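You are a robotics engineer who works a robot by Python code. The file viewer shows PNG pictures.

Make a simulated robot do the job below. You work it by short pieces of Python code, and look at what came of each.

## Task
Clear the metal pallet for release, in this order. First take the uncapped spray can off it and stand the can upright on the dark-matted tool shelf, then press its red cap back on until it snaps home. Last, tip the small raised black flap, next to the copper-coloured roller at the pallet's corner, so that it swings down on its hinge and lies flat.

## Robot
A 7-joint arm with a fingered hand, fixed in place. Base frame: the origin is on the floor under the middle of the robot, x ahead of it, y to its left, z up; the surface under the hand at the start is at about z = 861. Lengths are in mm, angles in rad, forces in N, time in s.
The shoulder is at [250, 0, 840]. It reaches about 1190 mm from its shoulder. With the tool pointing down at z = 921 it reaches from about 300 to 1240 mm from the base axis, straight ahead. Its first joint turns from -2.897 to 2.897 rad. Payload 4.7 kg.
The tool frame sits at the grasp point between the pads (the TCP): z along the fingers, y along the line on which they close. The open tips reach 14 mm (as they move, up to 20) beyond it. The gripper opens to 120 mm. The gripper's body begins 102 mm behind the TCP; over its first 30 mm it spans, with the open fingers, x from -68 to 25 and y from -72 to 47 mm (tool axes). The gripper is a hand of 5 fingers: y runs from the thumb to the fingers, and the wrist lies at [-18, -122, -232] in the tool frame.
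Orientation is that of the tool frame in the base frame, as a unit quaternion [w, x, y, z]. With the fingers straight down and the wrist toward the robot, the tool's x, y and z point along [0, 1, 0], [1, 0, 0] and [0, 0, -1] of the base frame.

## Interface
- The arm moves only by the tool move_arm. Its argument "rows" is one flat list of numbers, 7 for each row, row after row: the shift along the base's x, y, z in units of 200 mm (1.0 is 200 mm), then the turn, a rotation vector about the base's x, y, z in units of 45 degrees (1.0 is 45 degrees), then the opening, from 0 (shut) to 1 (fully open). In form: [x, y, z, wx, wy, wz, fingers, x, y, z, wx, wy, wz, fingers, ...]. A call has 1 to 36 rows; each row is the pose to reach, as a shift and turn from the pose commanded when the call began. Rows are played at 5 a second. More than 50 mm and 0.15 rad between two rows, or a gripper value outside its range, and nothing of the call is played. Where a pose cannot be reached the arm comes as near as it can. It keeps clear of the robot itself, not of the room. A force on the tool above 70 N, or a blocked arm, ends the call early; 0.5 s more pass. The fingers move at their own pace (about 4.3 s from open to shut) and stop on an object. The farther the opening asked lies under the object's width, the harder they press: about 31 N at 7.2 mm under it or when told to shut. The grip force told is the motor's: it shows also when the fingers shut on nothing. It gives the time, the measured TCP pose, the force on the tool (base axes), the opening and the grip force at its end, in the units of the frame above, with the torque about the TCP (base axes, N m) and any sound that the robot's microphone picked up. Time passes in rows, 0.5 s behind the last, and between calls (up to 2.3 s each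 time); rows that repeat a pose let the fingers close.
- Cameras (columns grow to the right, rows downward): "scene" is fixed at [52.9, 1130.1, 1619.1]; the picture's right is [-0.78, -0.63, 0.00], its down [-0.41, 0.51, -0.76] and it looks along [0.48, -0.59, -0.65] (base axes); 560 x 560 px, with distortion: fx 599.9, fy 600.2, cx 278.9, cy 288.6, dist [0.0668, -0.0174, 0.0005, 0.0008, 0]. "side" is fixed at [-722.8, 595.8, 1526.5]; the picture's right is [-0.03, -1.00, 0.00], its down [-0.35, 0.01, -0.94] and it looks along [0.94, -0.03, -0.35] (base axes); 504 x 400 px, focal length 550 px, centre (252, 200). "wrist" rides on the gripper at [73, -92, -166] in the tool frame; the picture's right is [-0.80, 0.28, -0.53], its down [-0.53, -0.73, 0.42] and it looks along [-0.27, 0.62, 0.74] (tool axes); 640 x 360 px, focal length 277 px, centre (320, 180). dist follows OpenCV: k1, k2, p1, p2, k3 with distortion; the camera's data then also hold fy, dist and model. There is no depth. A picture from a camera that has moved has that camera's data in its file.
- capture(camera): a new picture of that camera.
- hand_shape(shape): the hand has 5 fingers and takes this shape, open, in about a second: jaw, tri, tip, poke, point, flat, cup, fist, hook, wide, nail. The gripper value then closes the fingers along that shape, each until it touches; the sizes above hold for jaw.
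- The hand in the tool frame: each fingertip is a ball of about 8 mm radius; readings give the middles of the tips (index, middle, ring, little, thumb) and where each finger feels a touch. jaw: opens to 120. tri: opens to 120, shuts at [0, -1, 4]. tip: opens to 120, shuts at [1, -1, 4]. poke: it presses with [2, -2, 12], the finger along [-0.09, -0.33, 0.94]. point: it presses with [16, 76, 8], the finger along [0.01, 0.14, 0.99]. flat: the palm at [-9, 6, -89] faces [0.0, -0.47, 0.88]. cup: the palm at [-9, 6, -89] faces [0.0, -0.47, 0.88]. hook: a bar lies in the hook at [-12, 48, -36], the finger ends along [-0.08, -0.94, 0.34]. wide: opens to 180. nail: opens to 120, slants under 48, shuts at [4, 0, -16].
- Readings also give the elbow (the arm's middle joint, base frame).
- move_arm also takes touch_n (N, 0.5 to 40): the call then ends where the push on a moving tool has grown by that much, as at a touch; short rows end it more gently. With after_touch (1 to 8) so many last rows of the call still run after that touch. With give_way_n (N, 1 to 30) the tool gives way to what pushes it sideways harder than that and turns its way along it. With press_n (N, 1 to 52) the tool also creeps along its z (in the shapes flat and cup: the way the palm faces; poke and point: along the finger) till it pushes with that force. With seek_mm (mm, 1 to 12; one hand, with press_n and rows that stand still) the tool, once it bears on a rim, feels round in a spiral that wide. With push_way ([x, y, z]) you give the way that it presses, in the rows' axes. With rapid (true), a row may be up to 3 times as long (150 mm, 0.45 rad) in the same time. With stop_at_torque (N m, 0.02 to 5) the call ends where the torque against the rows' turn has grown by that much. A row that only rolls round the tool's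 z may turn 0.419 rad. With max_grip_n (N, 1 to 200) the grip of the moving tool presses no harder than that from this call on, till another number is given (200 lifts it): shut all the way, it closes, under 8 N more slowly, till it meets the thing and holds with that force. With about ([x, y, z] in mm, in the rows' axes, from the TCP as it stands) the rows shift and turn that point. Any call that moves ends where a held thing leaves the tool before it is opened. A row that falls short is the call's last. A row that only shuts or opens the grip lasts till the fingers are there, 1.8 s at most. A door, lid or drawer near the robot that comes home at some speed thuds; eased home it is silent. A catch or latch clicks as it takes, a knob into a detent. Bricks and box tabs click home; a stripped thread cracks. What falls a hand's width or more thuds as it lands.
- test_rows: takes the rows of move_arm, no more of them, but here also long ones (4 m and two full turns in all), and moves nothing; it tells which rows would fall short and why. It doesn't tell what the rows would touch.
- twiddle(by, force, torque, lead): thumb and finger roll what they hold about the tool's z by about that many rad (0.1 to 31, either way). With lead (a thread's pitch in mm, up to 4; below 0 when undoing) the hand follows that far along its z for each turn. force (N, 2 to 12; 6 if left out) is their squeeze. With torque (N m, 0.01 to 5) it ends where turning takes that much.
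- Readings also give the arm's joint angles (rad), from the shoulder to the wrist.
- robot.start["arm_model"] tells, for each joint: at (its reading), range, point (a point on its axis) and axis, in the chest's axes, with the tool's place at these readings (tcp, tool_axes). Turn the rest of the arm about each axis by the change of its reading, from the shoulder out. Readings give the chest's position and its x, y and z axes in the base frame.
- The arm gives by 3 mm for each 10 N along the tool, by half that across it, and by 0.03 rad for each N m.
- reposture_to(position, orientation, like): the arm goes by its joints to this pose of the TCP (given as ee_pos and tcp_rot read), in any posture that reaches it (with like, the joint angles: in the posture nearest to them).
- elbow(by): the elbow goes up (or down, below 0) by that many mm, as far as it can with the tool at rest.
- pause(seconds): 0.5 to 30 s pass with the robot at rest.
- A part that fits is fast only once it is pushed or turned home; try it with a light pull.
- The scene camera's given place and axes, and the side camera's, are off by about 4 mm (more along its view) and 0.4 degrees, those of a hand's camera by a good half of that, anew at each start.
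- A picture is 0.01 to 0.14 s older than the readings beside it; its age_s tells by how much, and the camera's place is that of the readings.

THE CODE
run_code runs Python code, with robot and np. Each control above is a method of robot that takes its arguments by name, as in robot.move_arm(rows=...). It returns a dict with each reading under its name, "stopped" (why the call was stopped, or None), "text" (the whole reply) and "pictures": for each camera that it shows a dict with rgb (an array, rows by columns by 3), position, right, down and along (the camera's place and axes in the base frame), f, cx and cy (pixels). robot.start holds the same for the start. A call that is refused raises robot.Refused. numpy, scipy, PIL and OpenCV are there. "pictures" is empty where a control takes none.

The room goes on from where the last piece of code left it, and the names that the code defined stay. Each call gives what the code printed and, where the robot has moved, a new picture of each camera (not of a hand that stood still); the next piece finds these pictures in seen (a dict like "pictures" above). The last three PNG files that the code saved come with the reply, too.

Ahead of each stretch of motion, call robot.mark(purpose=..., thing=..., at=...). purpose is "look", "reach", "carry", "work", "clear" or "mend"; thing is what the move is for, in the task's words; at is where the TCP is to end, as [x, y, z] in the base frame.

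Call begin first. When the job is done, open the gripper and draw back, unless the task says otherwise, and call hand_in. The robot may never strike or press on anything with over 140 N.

Request:
begin()

```text
The code runs in /workdir/runs/start0.
t: 0.0
ee_pos: [667.0, 198.1, 1176.0]
tcp_rot: [-0.001, 0.707, 0.707, 0.0]
contact_force: [0.8, 0.1, -0.1]
wrist_torque: [0.01, -0.03, 0.01]
opening: 119.3
grasp_force: 0.1
shape: jaw
fingertips: [[6.6, 68.3, 3.6], [-12.7, 68.5, 4.9], [-32.9, 68.5, -0.3], [-51.2, 66.8, -22.4], [0.2, -69.8, 3.0]]
joint angles: [-0.552, -0.319, 0.131, 1.649, -0.354, 1.134, 0.611]
elbow: [181.2, -41.1, 1318.2]
chest position: [250.0, -0.3, 838.7]
chest axes: [[1.0, 0.0, -0.0001], [0.0, 1.0, 0.0], [0.0001, 0.0, 1.0]]
at 0 s; pictures: scene, wrist, side
```

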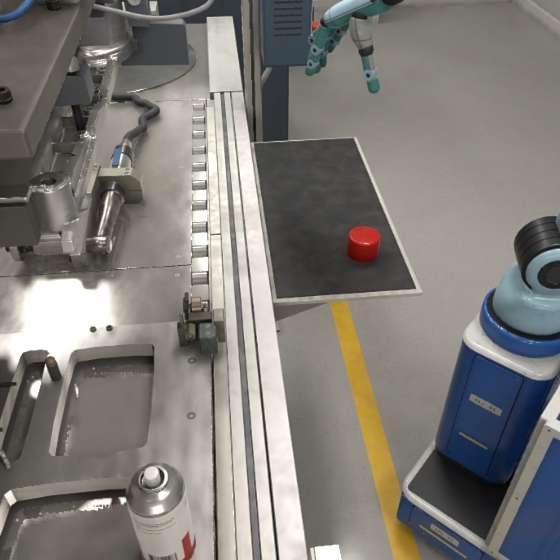

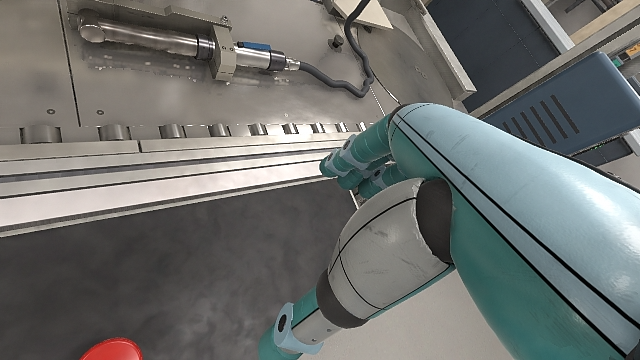

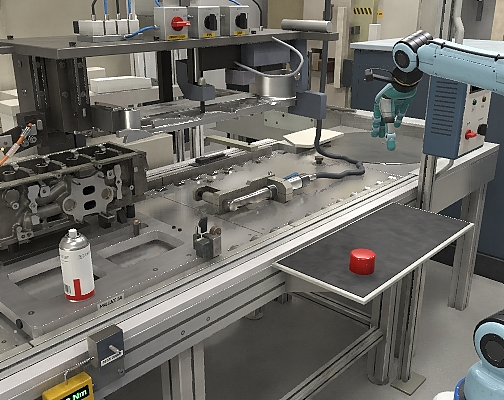

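```python
from PIL import Image
import cv2
S=robot.start
print({k:v for k,v in S.items() if k not in('pictures','text')})
P=S['pictures']
for k,p in P.items():
    print(k,{a:b for a,b in p.items() if a!='rgb'})
def crop(p,box,s,name):
    im=Image.fromarray(p['rgb'] if isinstance(p,dict) else p).crop(box)
    im=im.resize((im.width*s,im.height*s),Image.BICUBIC); im.save(name)
crop(P['scene'],(0,0,560,560),2,'a.png')
crop(P['side'],(0,0,504,400),3,'b.png')
crop(P['scene'],(160,270,250,370),10,'c.png')
```

```text
{'stopped': None, 't': 0.0, 'ee_pos': [667.0, 198.1, 1176.0], 'tcp_rot': [-0.001, 0.707, 0.707, 0.0], 'contact_force': [0.8, 0.1, -0.1], 'wrist_torque': [0.01, -0.03, 0.01], 'opening': 119.3, 'grasp_force': 0.1, 'shape': 'jaw', 'fingertips': [[6.6, 68.3, 3.6], [-12.7, 68.5, 4.9], [-32.9, 68.5, -0.3], [-51.2, 66.8, -22.4], [0.2, -69.8, 3.0]], 'joint angles': [-0.552, -0.319, 0.131, 1.649, -0.354, 1.134, 0.611], 'elbow': [181.2, -41.1, 1318.2], 'chest position': [250.0, -0.3, 838.7], 'chest axes': [[1.0, 0.0, -0.0001], [0.0, 1.0, 0.0], [0.0001, 0.0, 1.0]], 'arm_model': {'at': [-0.55117, -0.31992, 0.13107, 1.65003, -0.355, 1.13464, 0.61156], 'range': [[-2.86234, 2.86234], [-1.46608, 2.05949], [-0.45379, 1.65806], [0.03491, 2.56563], [-2.86234, 2.86234], [-2.00713, 2.00713], [-3.00197, 3.00197]], 'point': [[-0.1, 0.0, -159.9], [-0.1, 0.0, 0.1], [-65.4, -40.2, 231.5], [-68.8, -42.3, 479.0], [44.4, 27.3, 536.4], [293.4, 180.3, 568.5], [335.5, 180.3, 512.6]], 'axis': [[0.0001, 0.0, -1.0], [-0.5236, 0.852, 0.0], [-0.5236, 0.852, 0.0], [-0.5236, 0.852, 0.0], [0.8468, 0.5205, 0.1093], [-0.4586, 0.8187, -0.3456], [0.6019, 0.0001, -0.7986]], 'slides': [False, False, False, False, False, False, False], 'tcp': [415.9, 198.2, 336.2], 'tool_axes': [[0.0, 1.0, 0.0], [1.0, 0.0,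 0.0001], [0.0001, 0.0, -1.0]]}}
scene {'position': array([  52.9, 1130.1, 1619.1]), 'right': array([-0.7777, -0.6287,  0.    ]), 'down': array([-0.4117,  0.5093, -0.7557]), 'along': array([ 0.4751, -0.5877, -0.6549]), 'f': 599.9, 'cx': 278.9, 'cy': 288.6, 'fy': 600.2, 'dist': array([ 0.0668, -0.0174,  0.0005,  0.0008,  0.    ]), 'model': 'radial', 'age_s': 0.046}
wrist {'position': array([ 575.8,  271.7, 1341.3]), 'right': array([ 0.2801, -0.8045,  0.5238]), 'down': array([-0.7326, -0.5317, -0.425 ]), 'along': array([ 0.6203, -0.2648, -0.7383]), 'f': 276.9, 'cx': 320.0, 'cy': 180.0, 'age_s': 0.032}
side {'position': array([-722.8,  595.8, 1526.5]), 'right': array([-0.0344, -0.9994,  0.    ]), 'down': array([-0.3473,  0.012 , -0.9377]), 'along': array([ 0.9371, -0.0323, -0.3475]), 'f': 549.5, 'cx': 252.0, 'cy': 200.0, 'age_s': 0.048}
at 0 s; pictures: a.png, b.png, c.png
```

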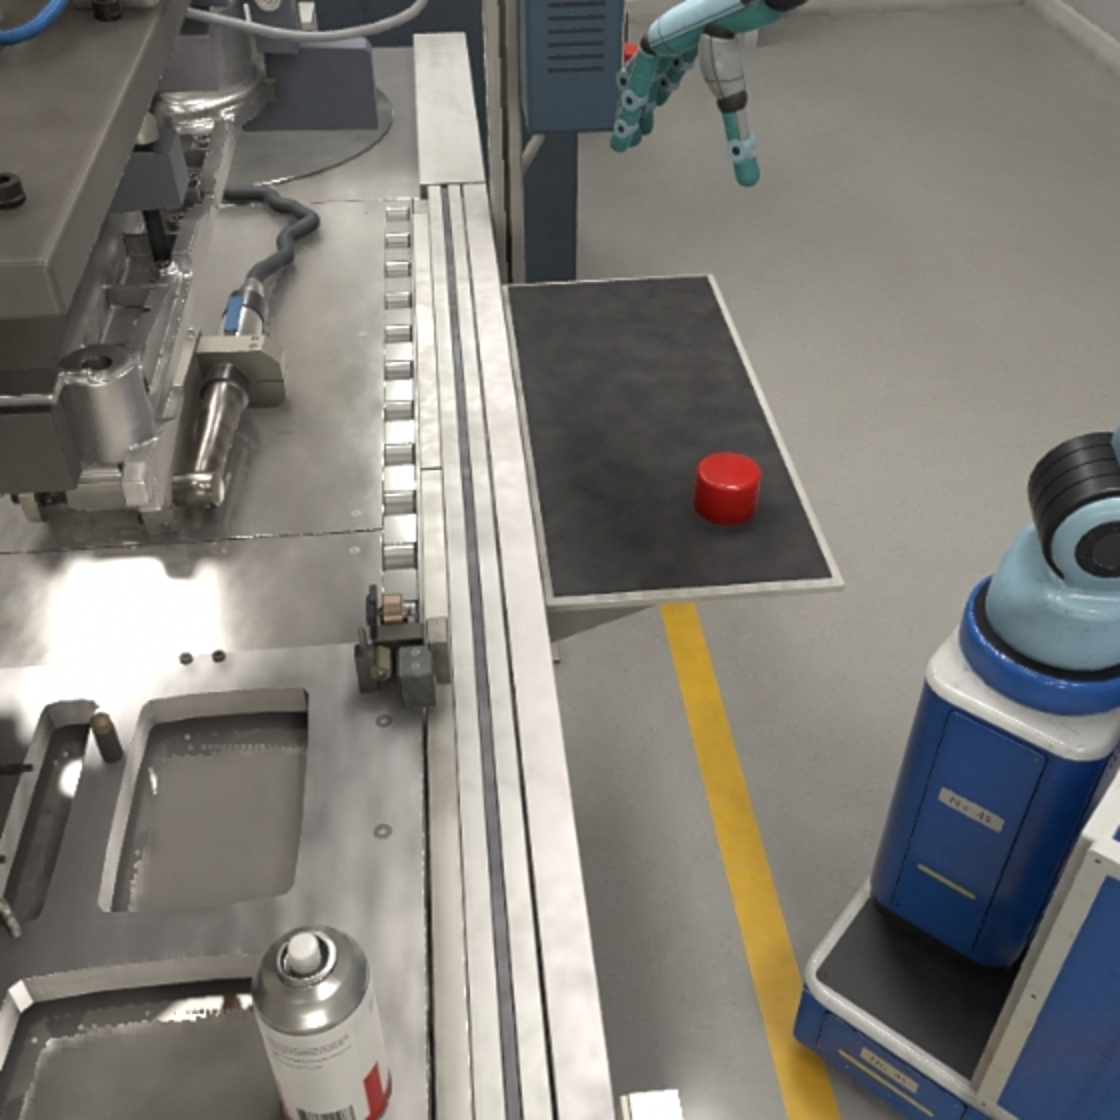

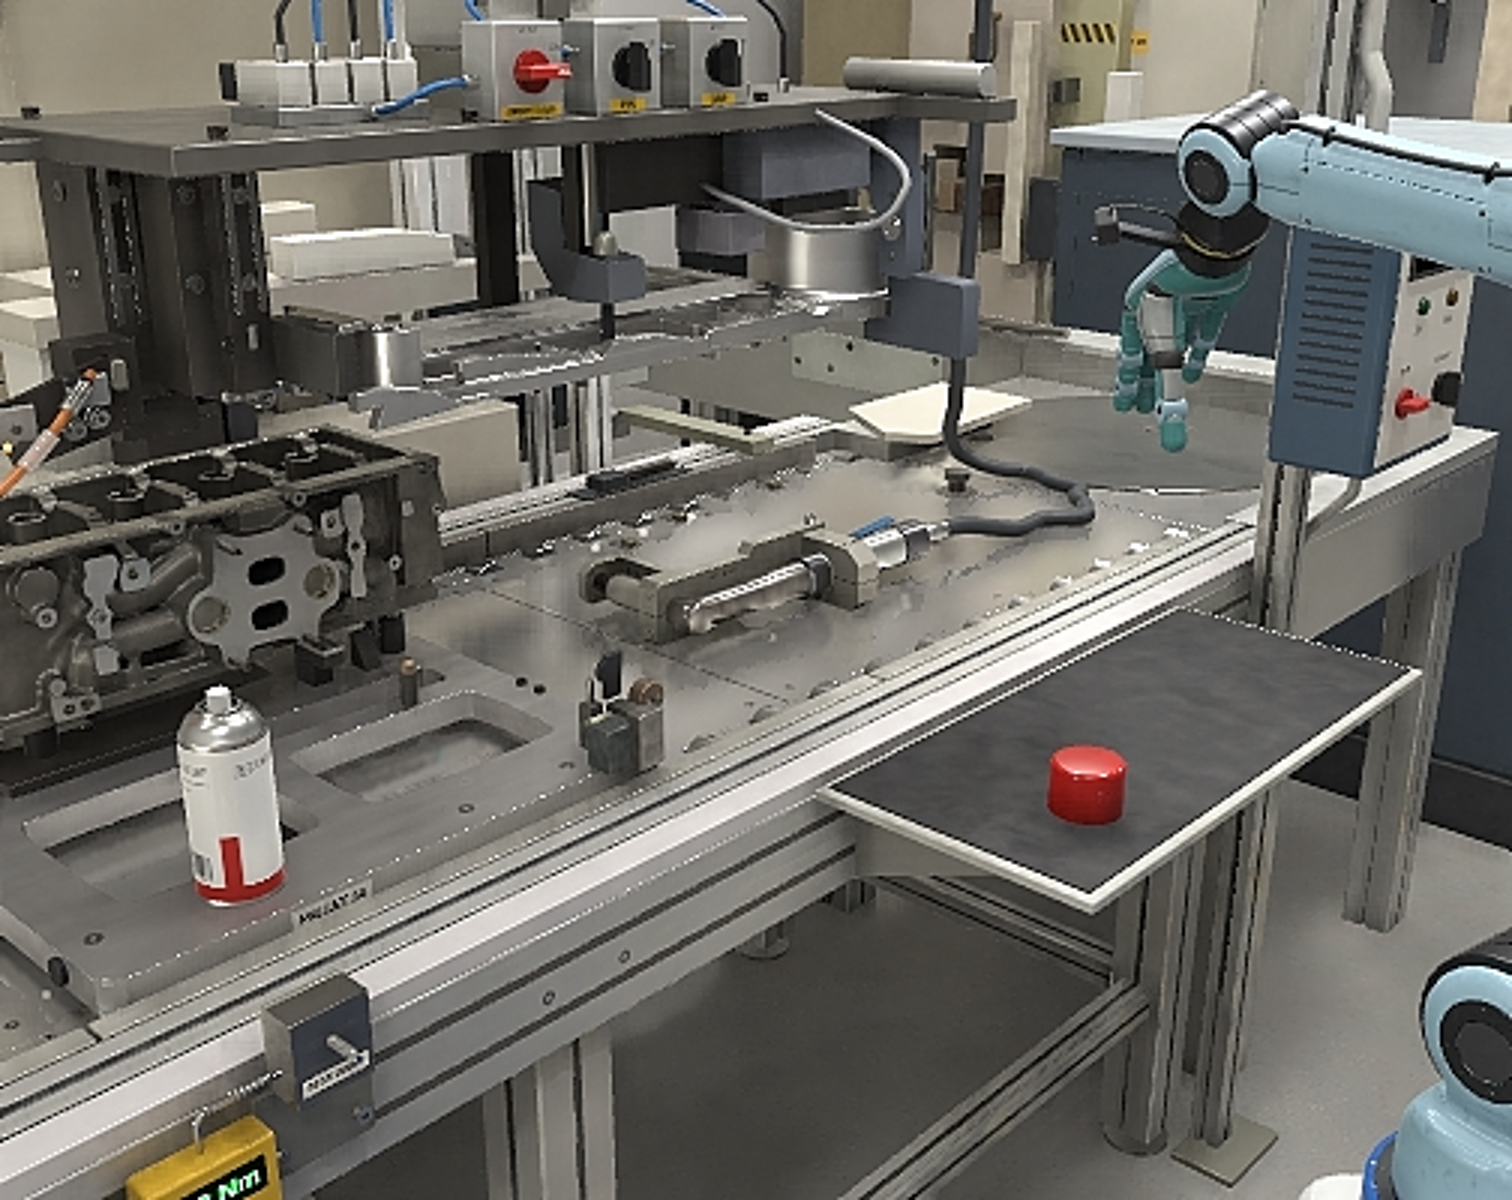

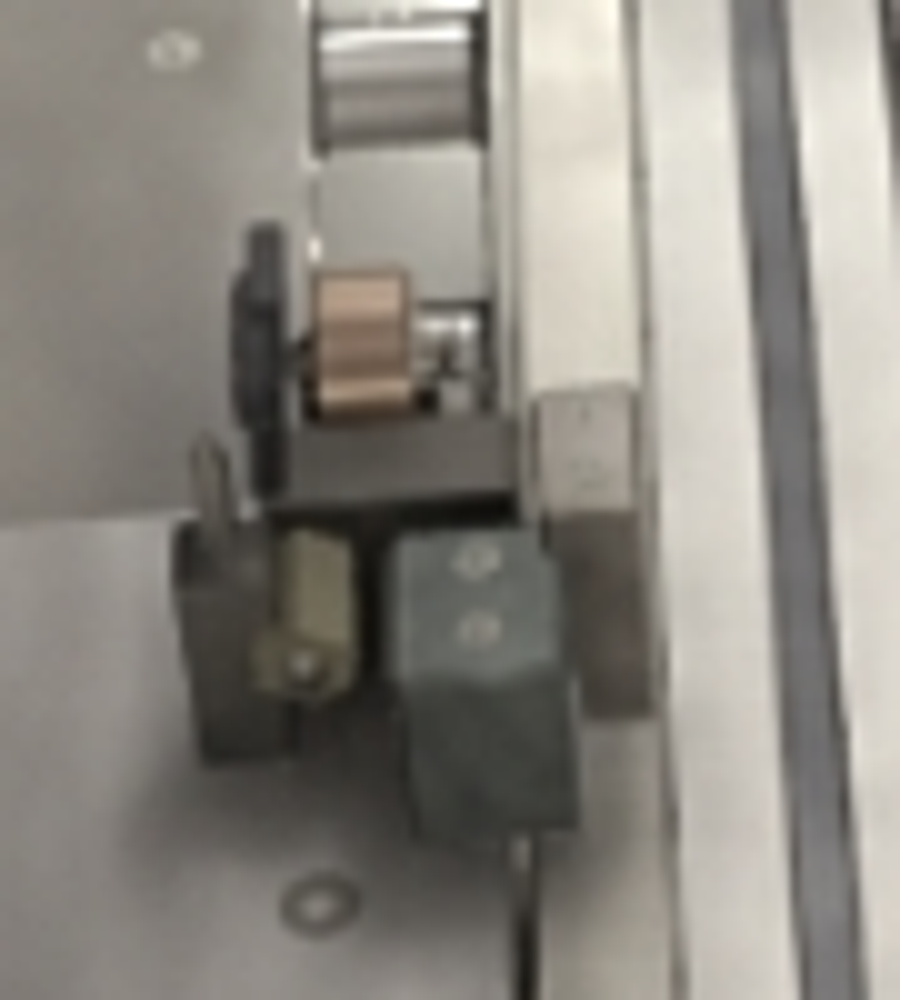

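```python
def avg(cam,n=6):
    ps=[robot.capture(camera=cam)['pictures'][cam] for i in range(n)]
    p=dict(ps[0]); p['rgb']=np.mean([q['rgb'].astype(float) for q in ps],0).round().astype(np.uint8); return p
A={c:avg(c) for c in ['scene','side','wrist']}
from PIL import ImageDraw
def crop(p,box,s,name=None,gam=1.0,pts=None,grid=True):
    a=p['rgb'] if isinstance(p,dict) else p
    a=(255*(a/255.)**gam).astype(np.uint8)
    im=Image.fromarray(a).crop(box)
    im=im.resize((im.width*s,im.height*s),Image.BICUBIC)
    d=ImageDraw.Draw(im)
    if grid:
        st=10 if s>=5 else 20 if s>=3 else 50
        for x in range((box[0]//st+1)*st,box[2],st):
            X=(x-box[0]+.5)*s; d.line([(X,0),(X,8)],fill=(255,255,0)); d.text((X+2,8),str(x),fill=(255,255,0))
        for y in range((box[1]//st+1)*st,box[3],st):
            Y=(y-box[1]+.5)*s; d.line([(0,Y),(8,Y)],fill=(255,255,0)); d.text((10,Y-4),str(y),fill=(255,255,0))
    if pts is not None:
        for u,v in pts:
            X=(u-box[0]+.5)*s;Y=(v-box[1]+.5)*s
            d.ellipse([X-1.5,Y-1.5,X+1.5,Y+1.5],fill=(0,255,0))
    if name: im.save(name)
    return im
crop(A['side'],(180,205,235,270),16,'a.png',0.7)
crop(A['side'],(45,220,110,310),12,'b.png')
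crop(A['scene'],(110,450,210,560),9,'c.png')
```

```text
at 0 s; pictures: a.png, b.png, c.png
```

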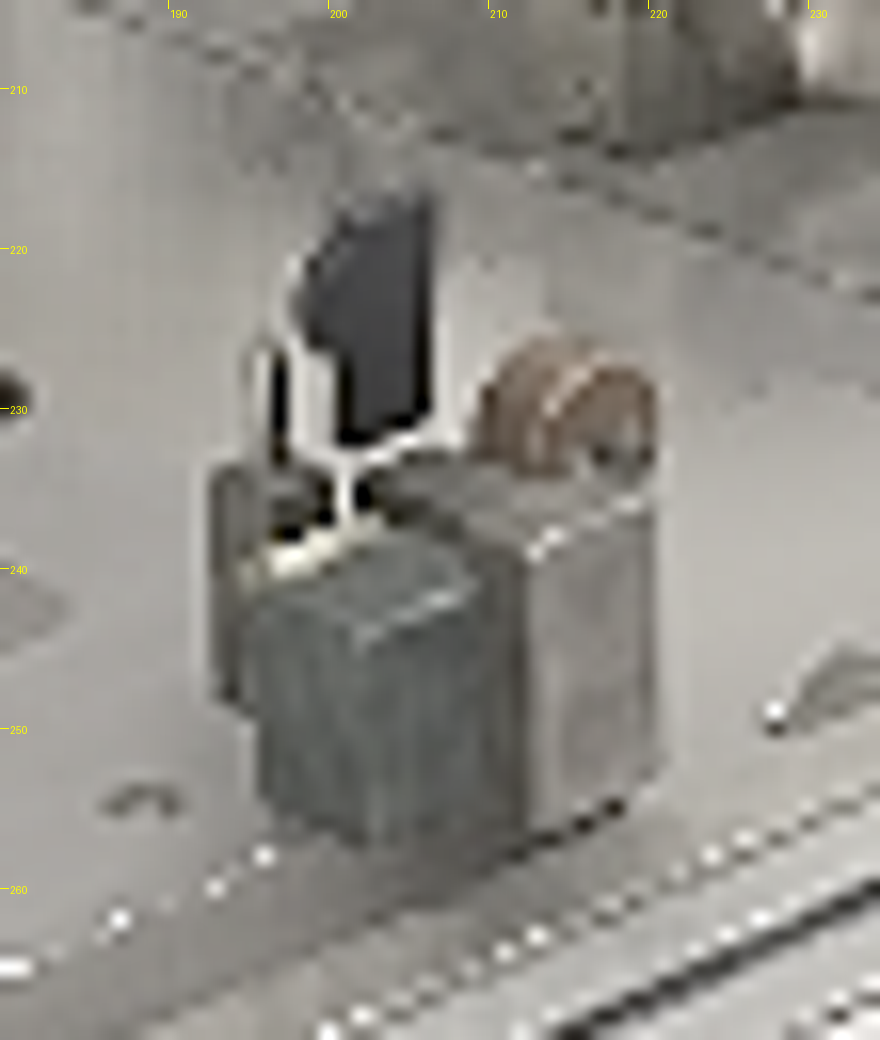

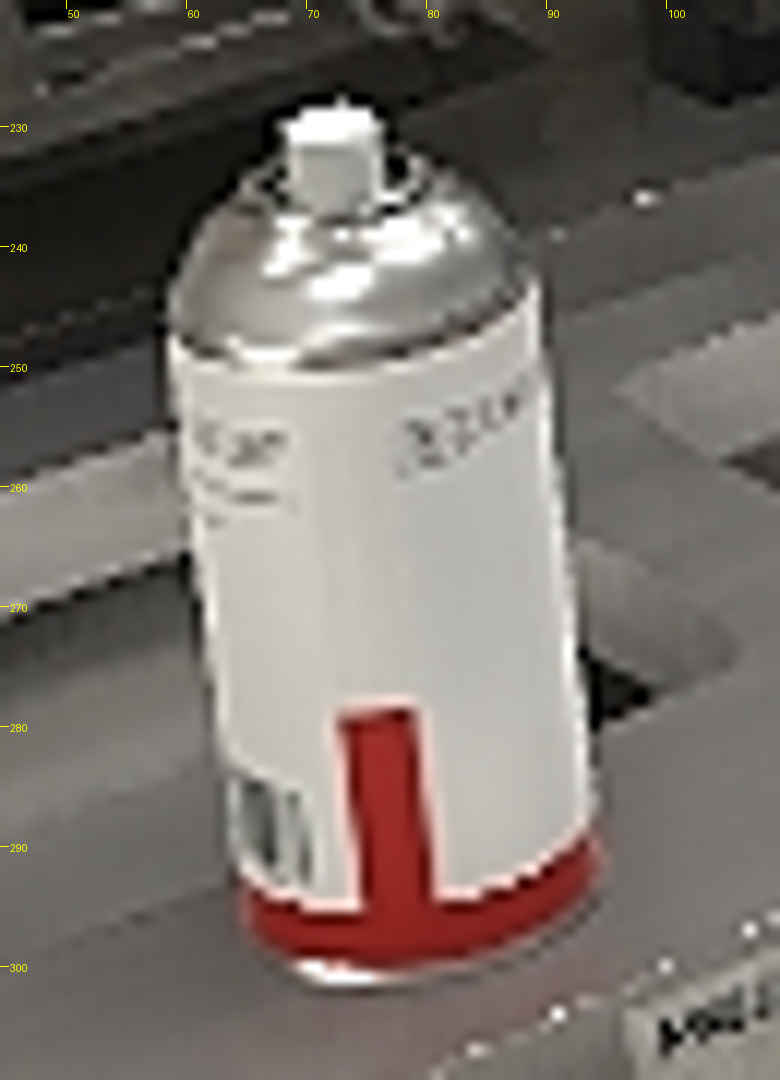

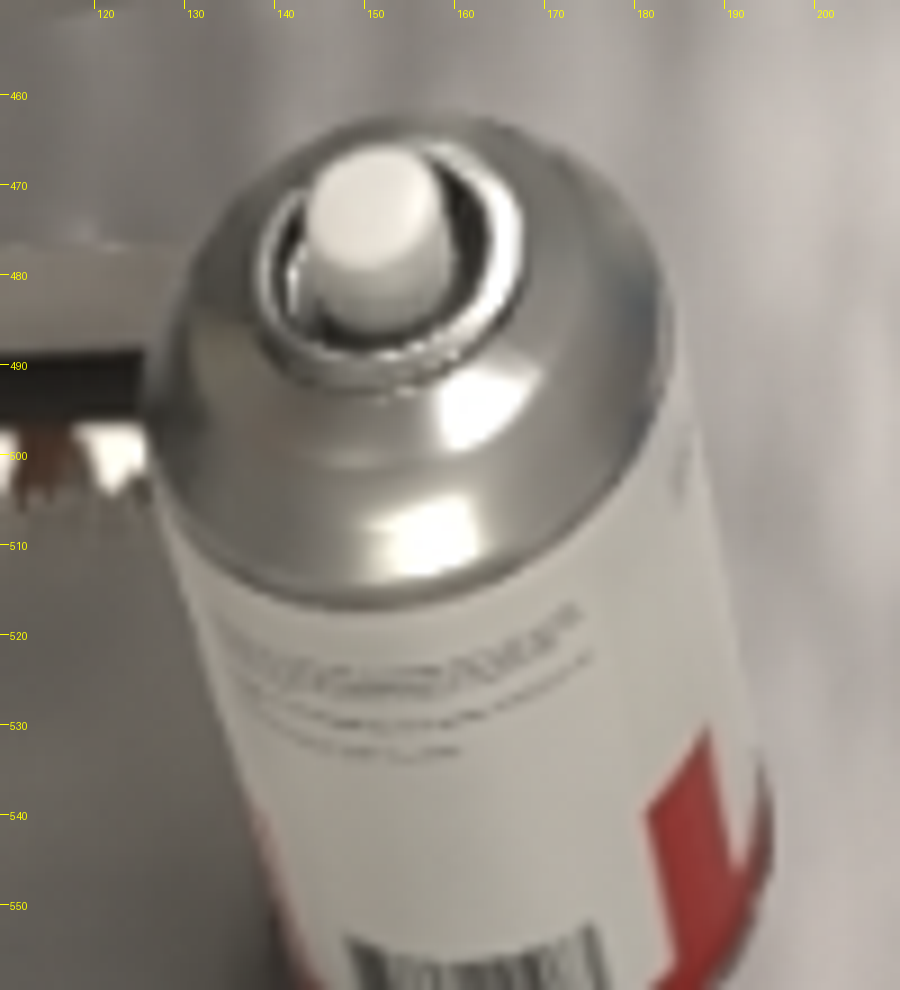

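```python
from scipy.optimize import least_squares
from scipy.spatial.transform import Rotation as Rot
np.set_printoptions(precision=3,suppress=True,linewidth=150)
def Rcam(p): return np.array([p['right'],p['down'],p['along']])
def Kd(p):
    return np.array([[p['f'],0,p['cx']],[0,p.get('fy',p['f']),p['cy']],[0,0,1.]]), np.array(p.get('dist',np.zeros(5)),float)
OFF=0.5
def proj(p,X):
    X=np.atleast_2d(np.array(X,float)); c=(X-p['position'])@Rcam(p).T
    K,d=Kd(p)
    return cv2.projectPoints(c.reshape(-1,1,3),np.zeros(3),np.zeros(3),K,d)[0].reshape(-1,2)-OFF
def ray(p,uv):
    K,d=Kd(p)
    n=cv2.undistortPoints(np.array([[uv]],float)+OFF,K,d)[0,0]
    v=Rcam(p).T@np.array([n[0],n[1],1]); return v/np.linalg.norm(v)
def onz(p,uv,z):
    r=ray(p,uv); return p['position']+r*(z-p['position'][2])/r[2]
def tri(*obs):
    M=np.zeros((3,3));b=np.zeros(3)
    for p,uv in obs:
        r=ray(p,uv);Q=np.eye(3)-np.outer(r,r);M+=Q;b+=Q@p['position']
    X=np.linalg.solve(M,b)
    return X,[ (proj(p,X)[0]-uv).round(1) for p,uv in obs]
sc,sd,wr=A['scene'],A['side'],A['wrist']
print('nozzle top',tri((sc,(150.5,472)),(sd,(72.2,229.7))))
print('cap top',tri((sc,(364.5,235.5)),(sd,(362.3,253))))
print('shelf c1',tri((sc,(421.5,291.5)),(sd,(363.5,301))))
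print('shelf c2',tri((sc,(355,137)),(sd,(473,223.5))))
print('shelf c3',tri((sc,(273,301.5)),(sd,(272,264))))
print('shelf c4',tri((sc,(251,142)),(sd,(394,202))))
print('screw1',tri((sc,(191.5,360)),(sd,(188.3,254.7))))
print('screw2',tri((sc,(191,415)),(sd,(155,269))))
print('bolt1',tri((sc,(92.7,328.7)),(sd,(173.5,227))))
print('bolt2',tri((sc,(109,327.5)),(sd,(179.3,229.3))))
print('pin',tri((sc,(49.5,359.5)),(sd,(135.7,220.7))))
print('flap top',tri((sc,(186,292.5)),(sd,(205.7,216.5))))
print('roller',tri((sc,(195.5,304)),(sd,(215,231))))
print('thumb',tri((sc,(373.5,86.5)),(sd,(390.7,146))))
crop(sc,(335,215,395,275),14,'a.png')
crop(sd,(340,240,385,285),18,'b.png')
crop(wr,(0,0,640,360),2,'c.png')
```

```text
nozzle top (array([ 378.146,  941.889, 1055.972]), [array([-0.6,  3.2]), array([ 1.2, -1. ])])
cap top (array([528.928, 270.035, 915.578]), [array([-0.1,  1. ]), array([ 0.4, -0.7])])
shelf c1 (array([379.672, 296.591, 866.641]), [array([-0.2,  1.7]), array([ 0.8, -1.2])])
shelf c2 (array([ 821.768, -144.543,  868.969]), [array([-0.2,  1.3]), array([ 0.5, -1. ])])
shelf c3 (array([580.698, 494.035, 864.086]), [array([-0.3,  2.3]), array([ 1. , -1.3])])
shelf c4 (array([1023.206,   45.615,  866.426]), [array([-0.1,  1.1]), array([ 0.4, -0.8])])
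screw1 (array([569.593, 712.913, 899.575]), [array([-0.3,  2.3]), array([ 0.9, -1.1])])
screw2 (array([493.887, 788.97 , 898.648]), [array([-0.4,  2.4]), array([ 1., -1.])])
bolt1 (array([746.177, 768.341, 902.903]), [array([-0.3,  2.2]), array([ 0.8, -1. ])])
bolt2 (array([726.554, 749.948, 903.822]), [array([-0.3,  2.1]), array([ 0.8, -1. ])])
pin (array([707.998, 868.123, 939.449]), [array([-0.4,  2.2]), array([ 0.8, -0.9])])
flap top (array([615.78 , 667.702, 987.098]), [array([-0.3,  2.1]), array([ 0.8, -1.1])])
roller (array([623.309, 644.689, 941.913]), [array([-0.2,  2. ]), array([ 0.8, -1. ])])
thumb (array([ 581.849,  206.394, 1181.425]), [array([-0.2,  1.4]), array([ 0.4, -0.9])])
at 0 s; pictures: a.png, b.png, c.png
```

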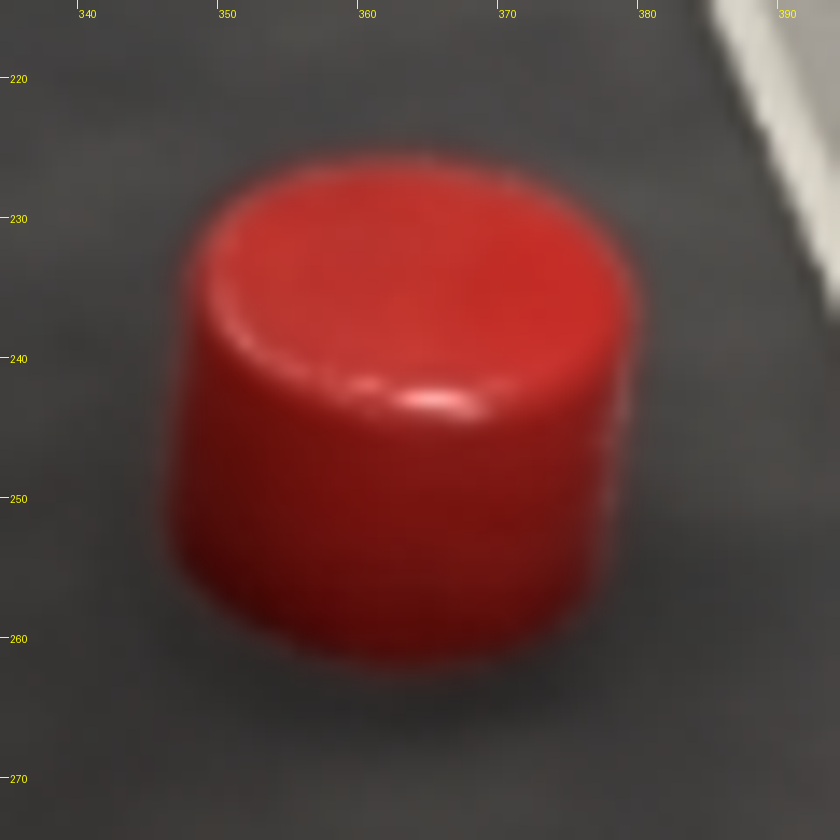

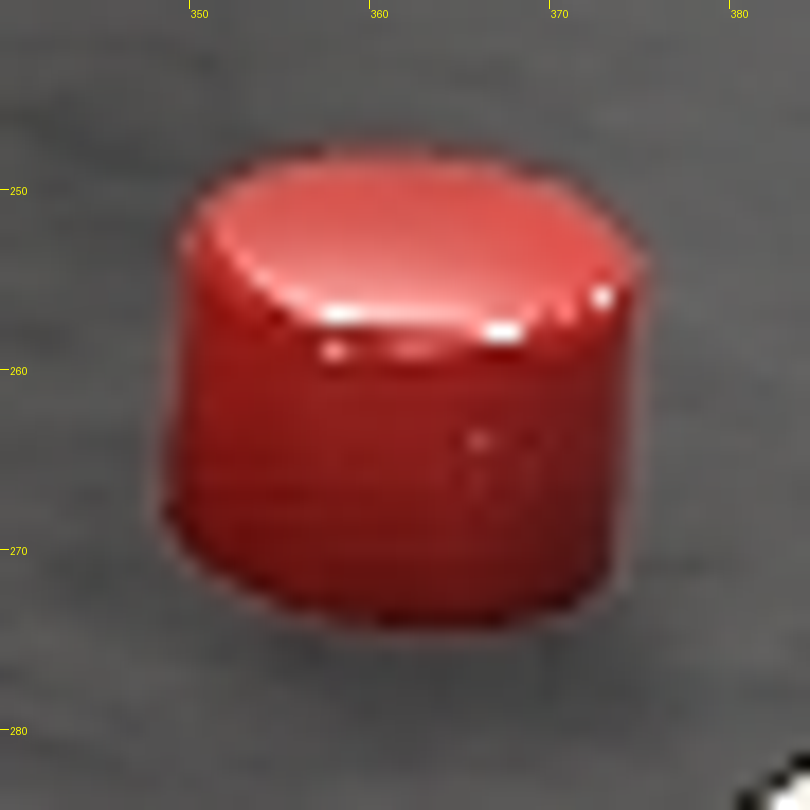

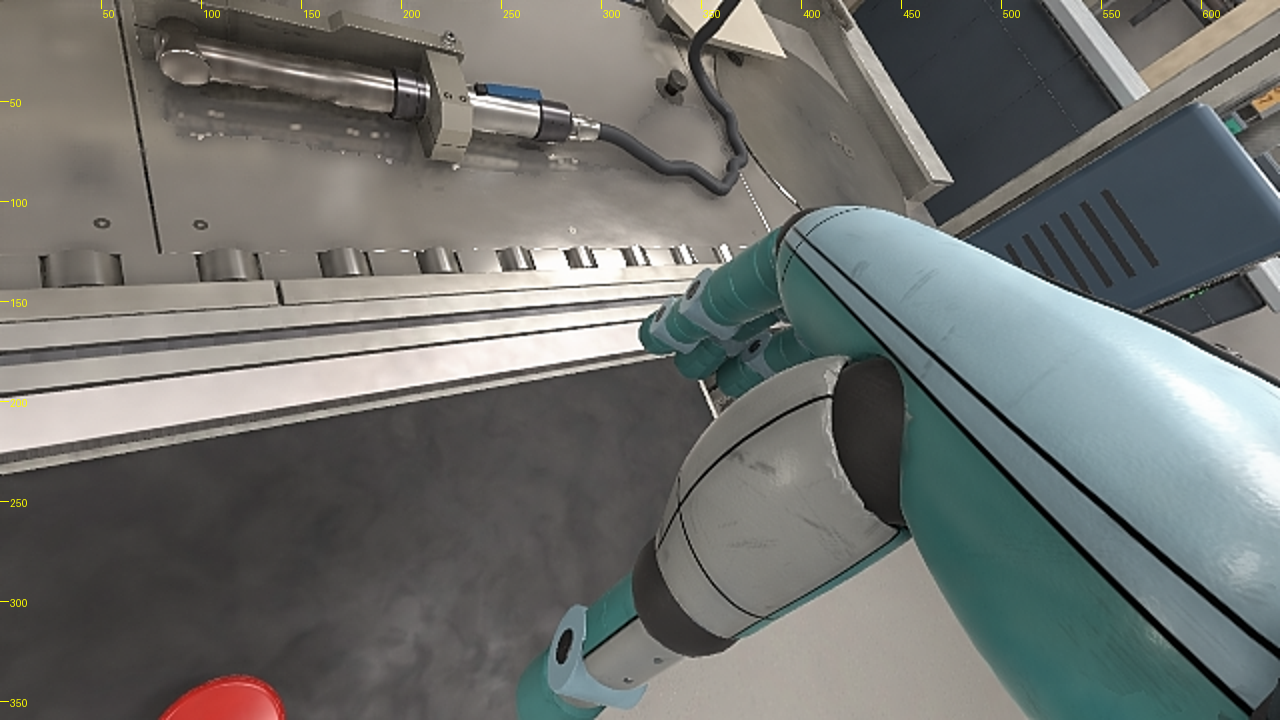

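```python
def pose(r):
    q=r['tcp_rot']; return np.array(r['ee_pos'],float), Rot.from_quat([q[1],q[2],q[3],q[0]]).as_matrix()
def tips(r):
    p,R=pose(r); return p+np.array(r['fingertips'])@R.T
T=tips(S);print(T)
for c in A: print(c,proj(A[c],T))
crop(sc,(295,20,395,105),11,'a.png',pts=proj(sc,T))
crop(sd,(360,95,420,160),16,'b.png',pts=proj(sd,T))
crop(wr,(240,130,420,360),5,'c.png',pts=proj(wr,T))
```

```text
[[ 735.295  204.705 1172.313]
 [ 735.493  185.407 1170.985]
 [ 735.5    165.2   1176.157]
 [ 733.832  146.868 1198.233]
 [ 597.196  198.304 1173.099]]
scene [[305.086  72.006]
 [310.992  69.627]
 [317.283  63.812]
 [324.086  49.656]
 [367.971  88.884]]
side [[376.136 134.029]
 [383.078 134.43 ]
 [390.565 132.517]
 [398.131 124.646]
 [392.356 146.728]]
wrist [[331.033 168.713]
 [347.388 180.925]
 [368.292 190.407]
 [401.097 192.839]
 [278.794 346.878]]
at 0 s; pictures: a.png, b.png, c.png
```

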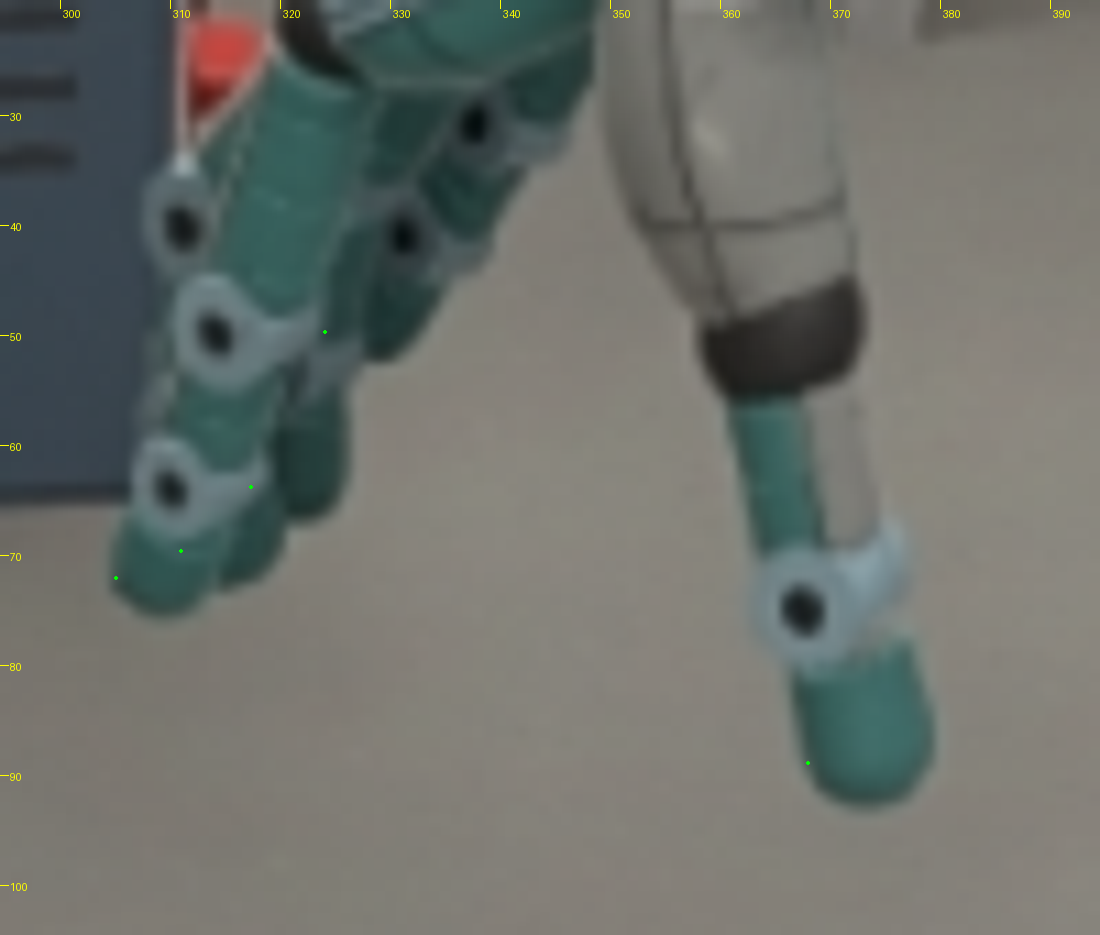

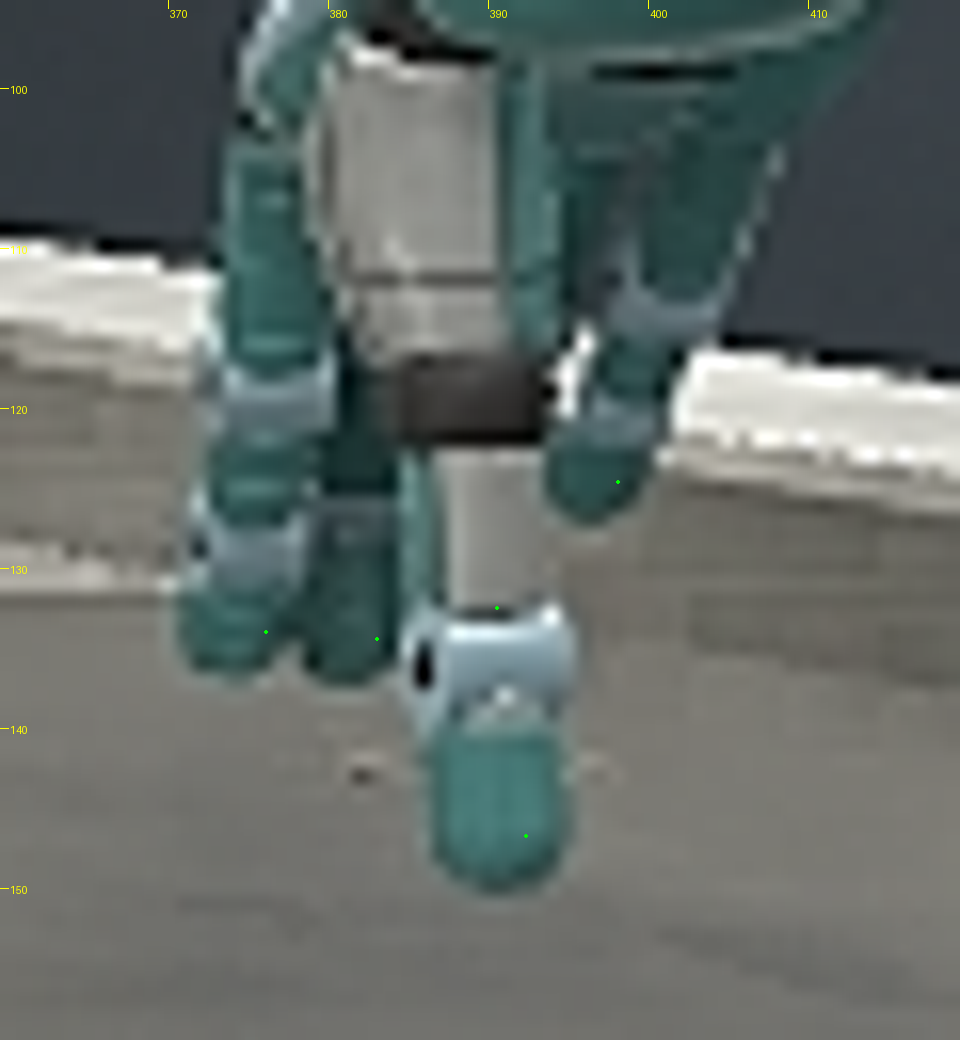

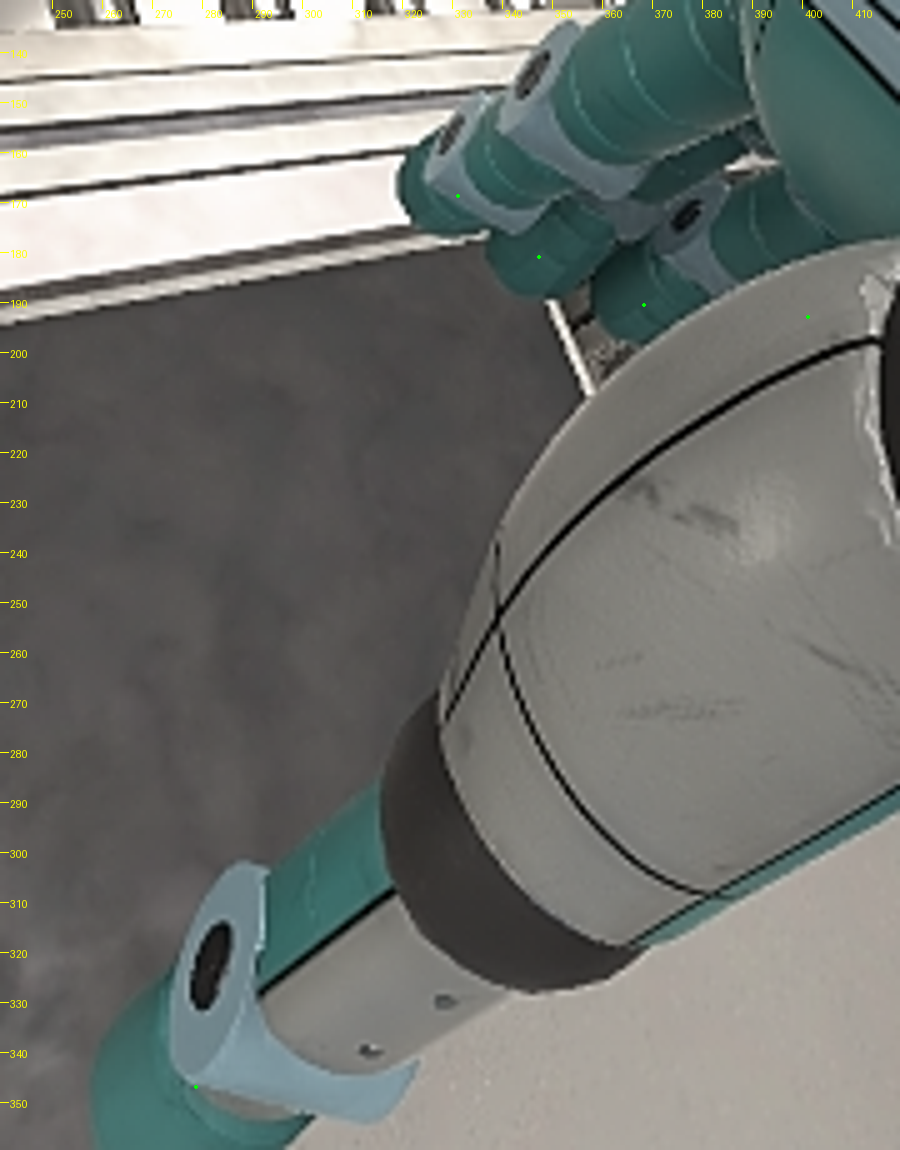

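```python
crop(sc,(30,220,230,430),6,'a.png')
crop(sd,(120,205,290,290),8,'b.png')
crop(wr,(0,0,240,170),6,'c.png')
```

```text
at 0 s; pictures: a.png, b.png, c.png
```

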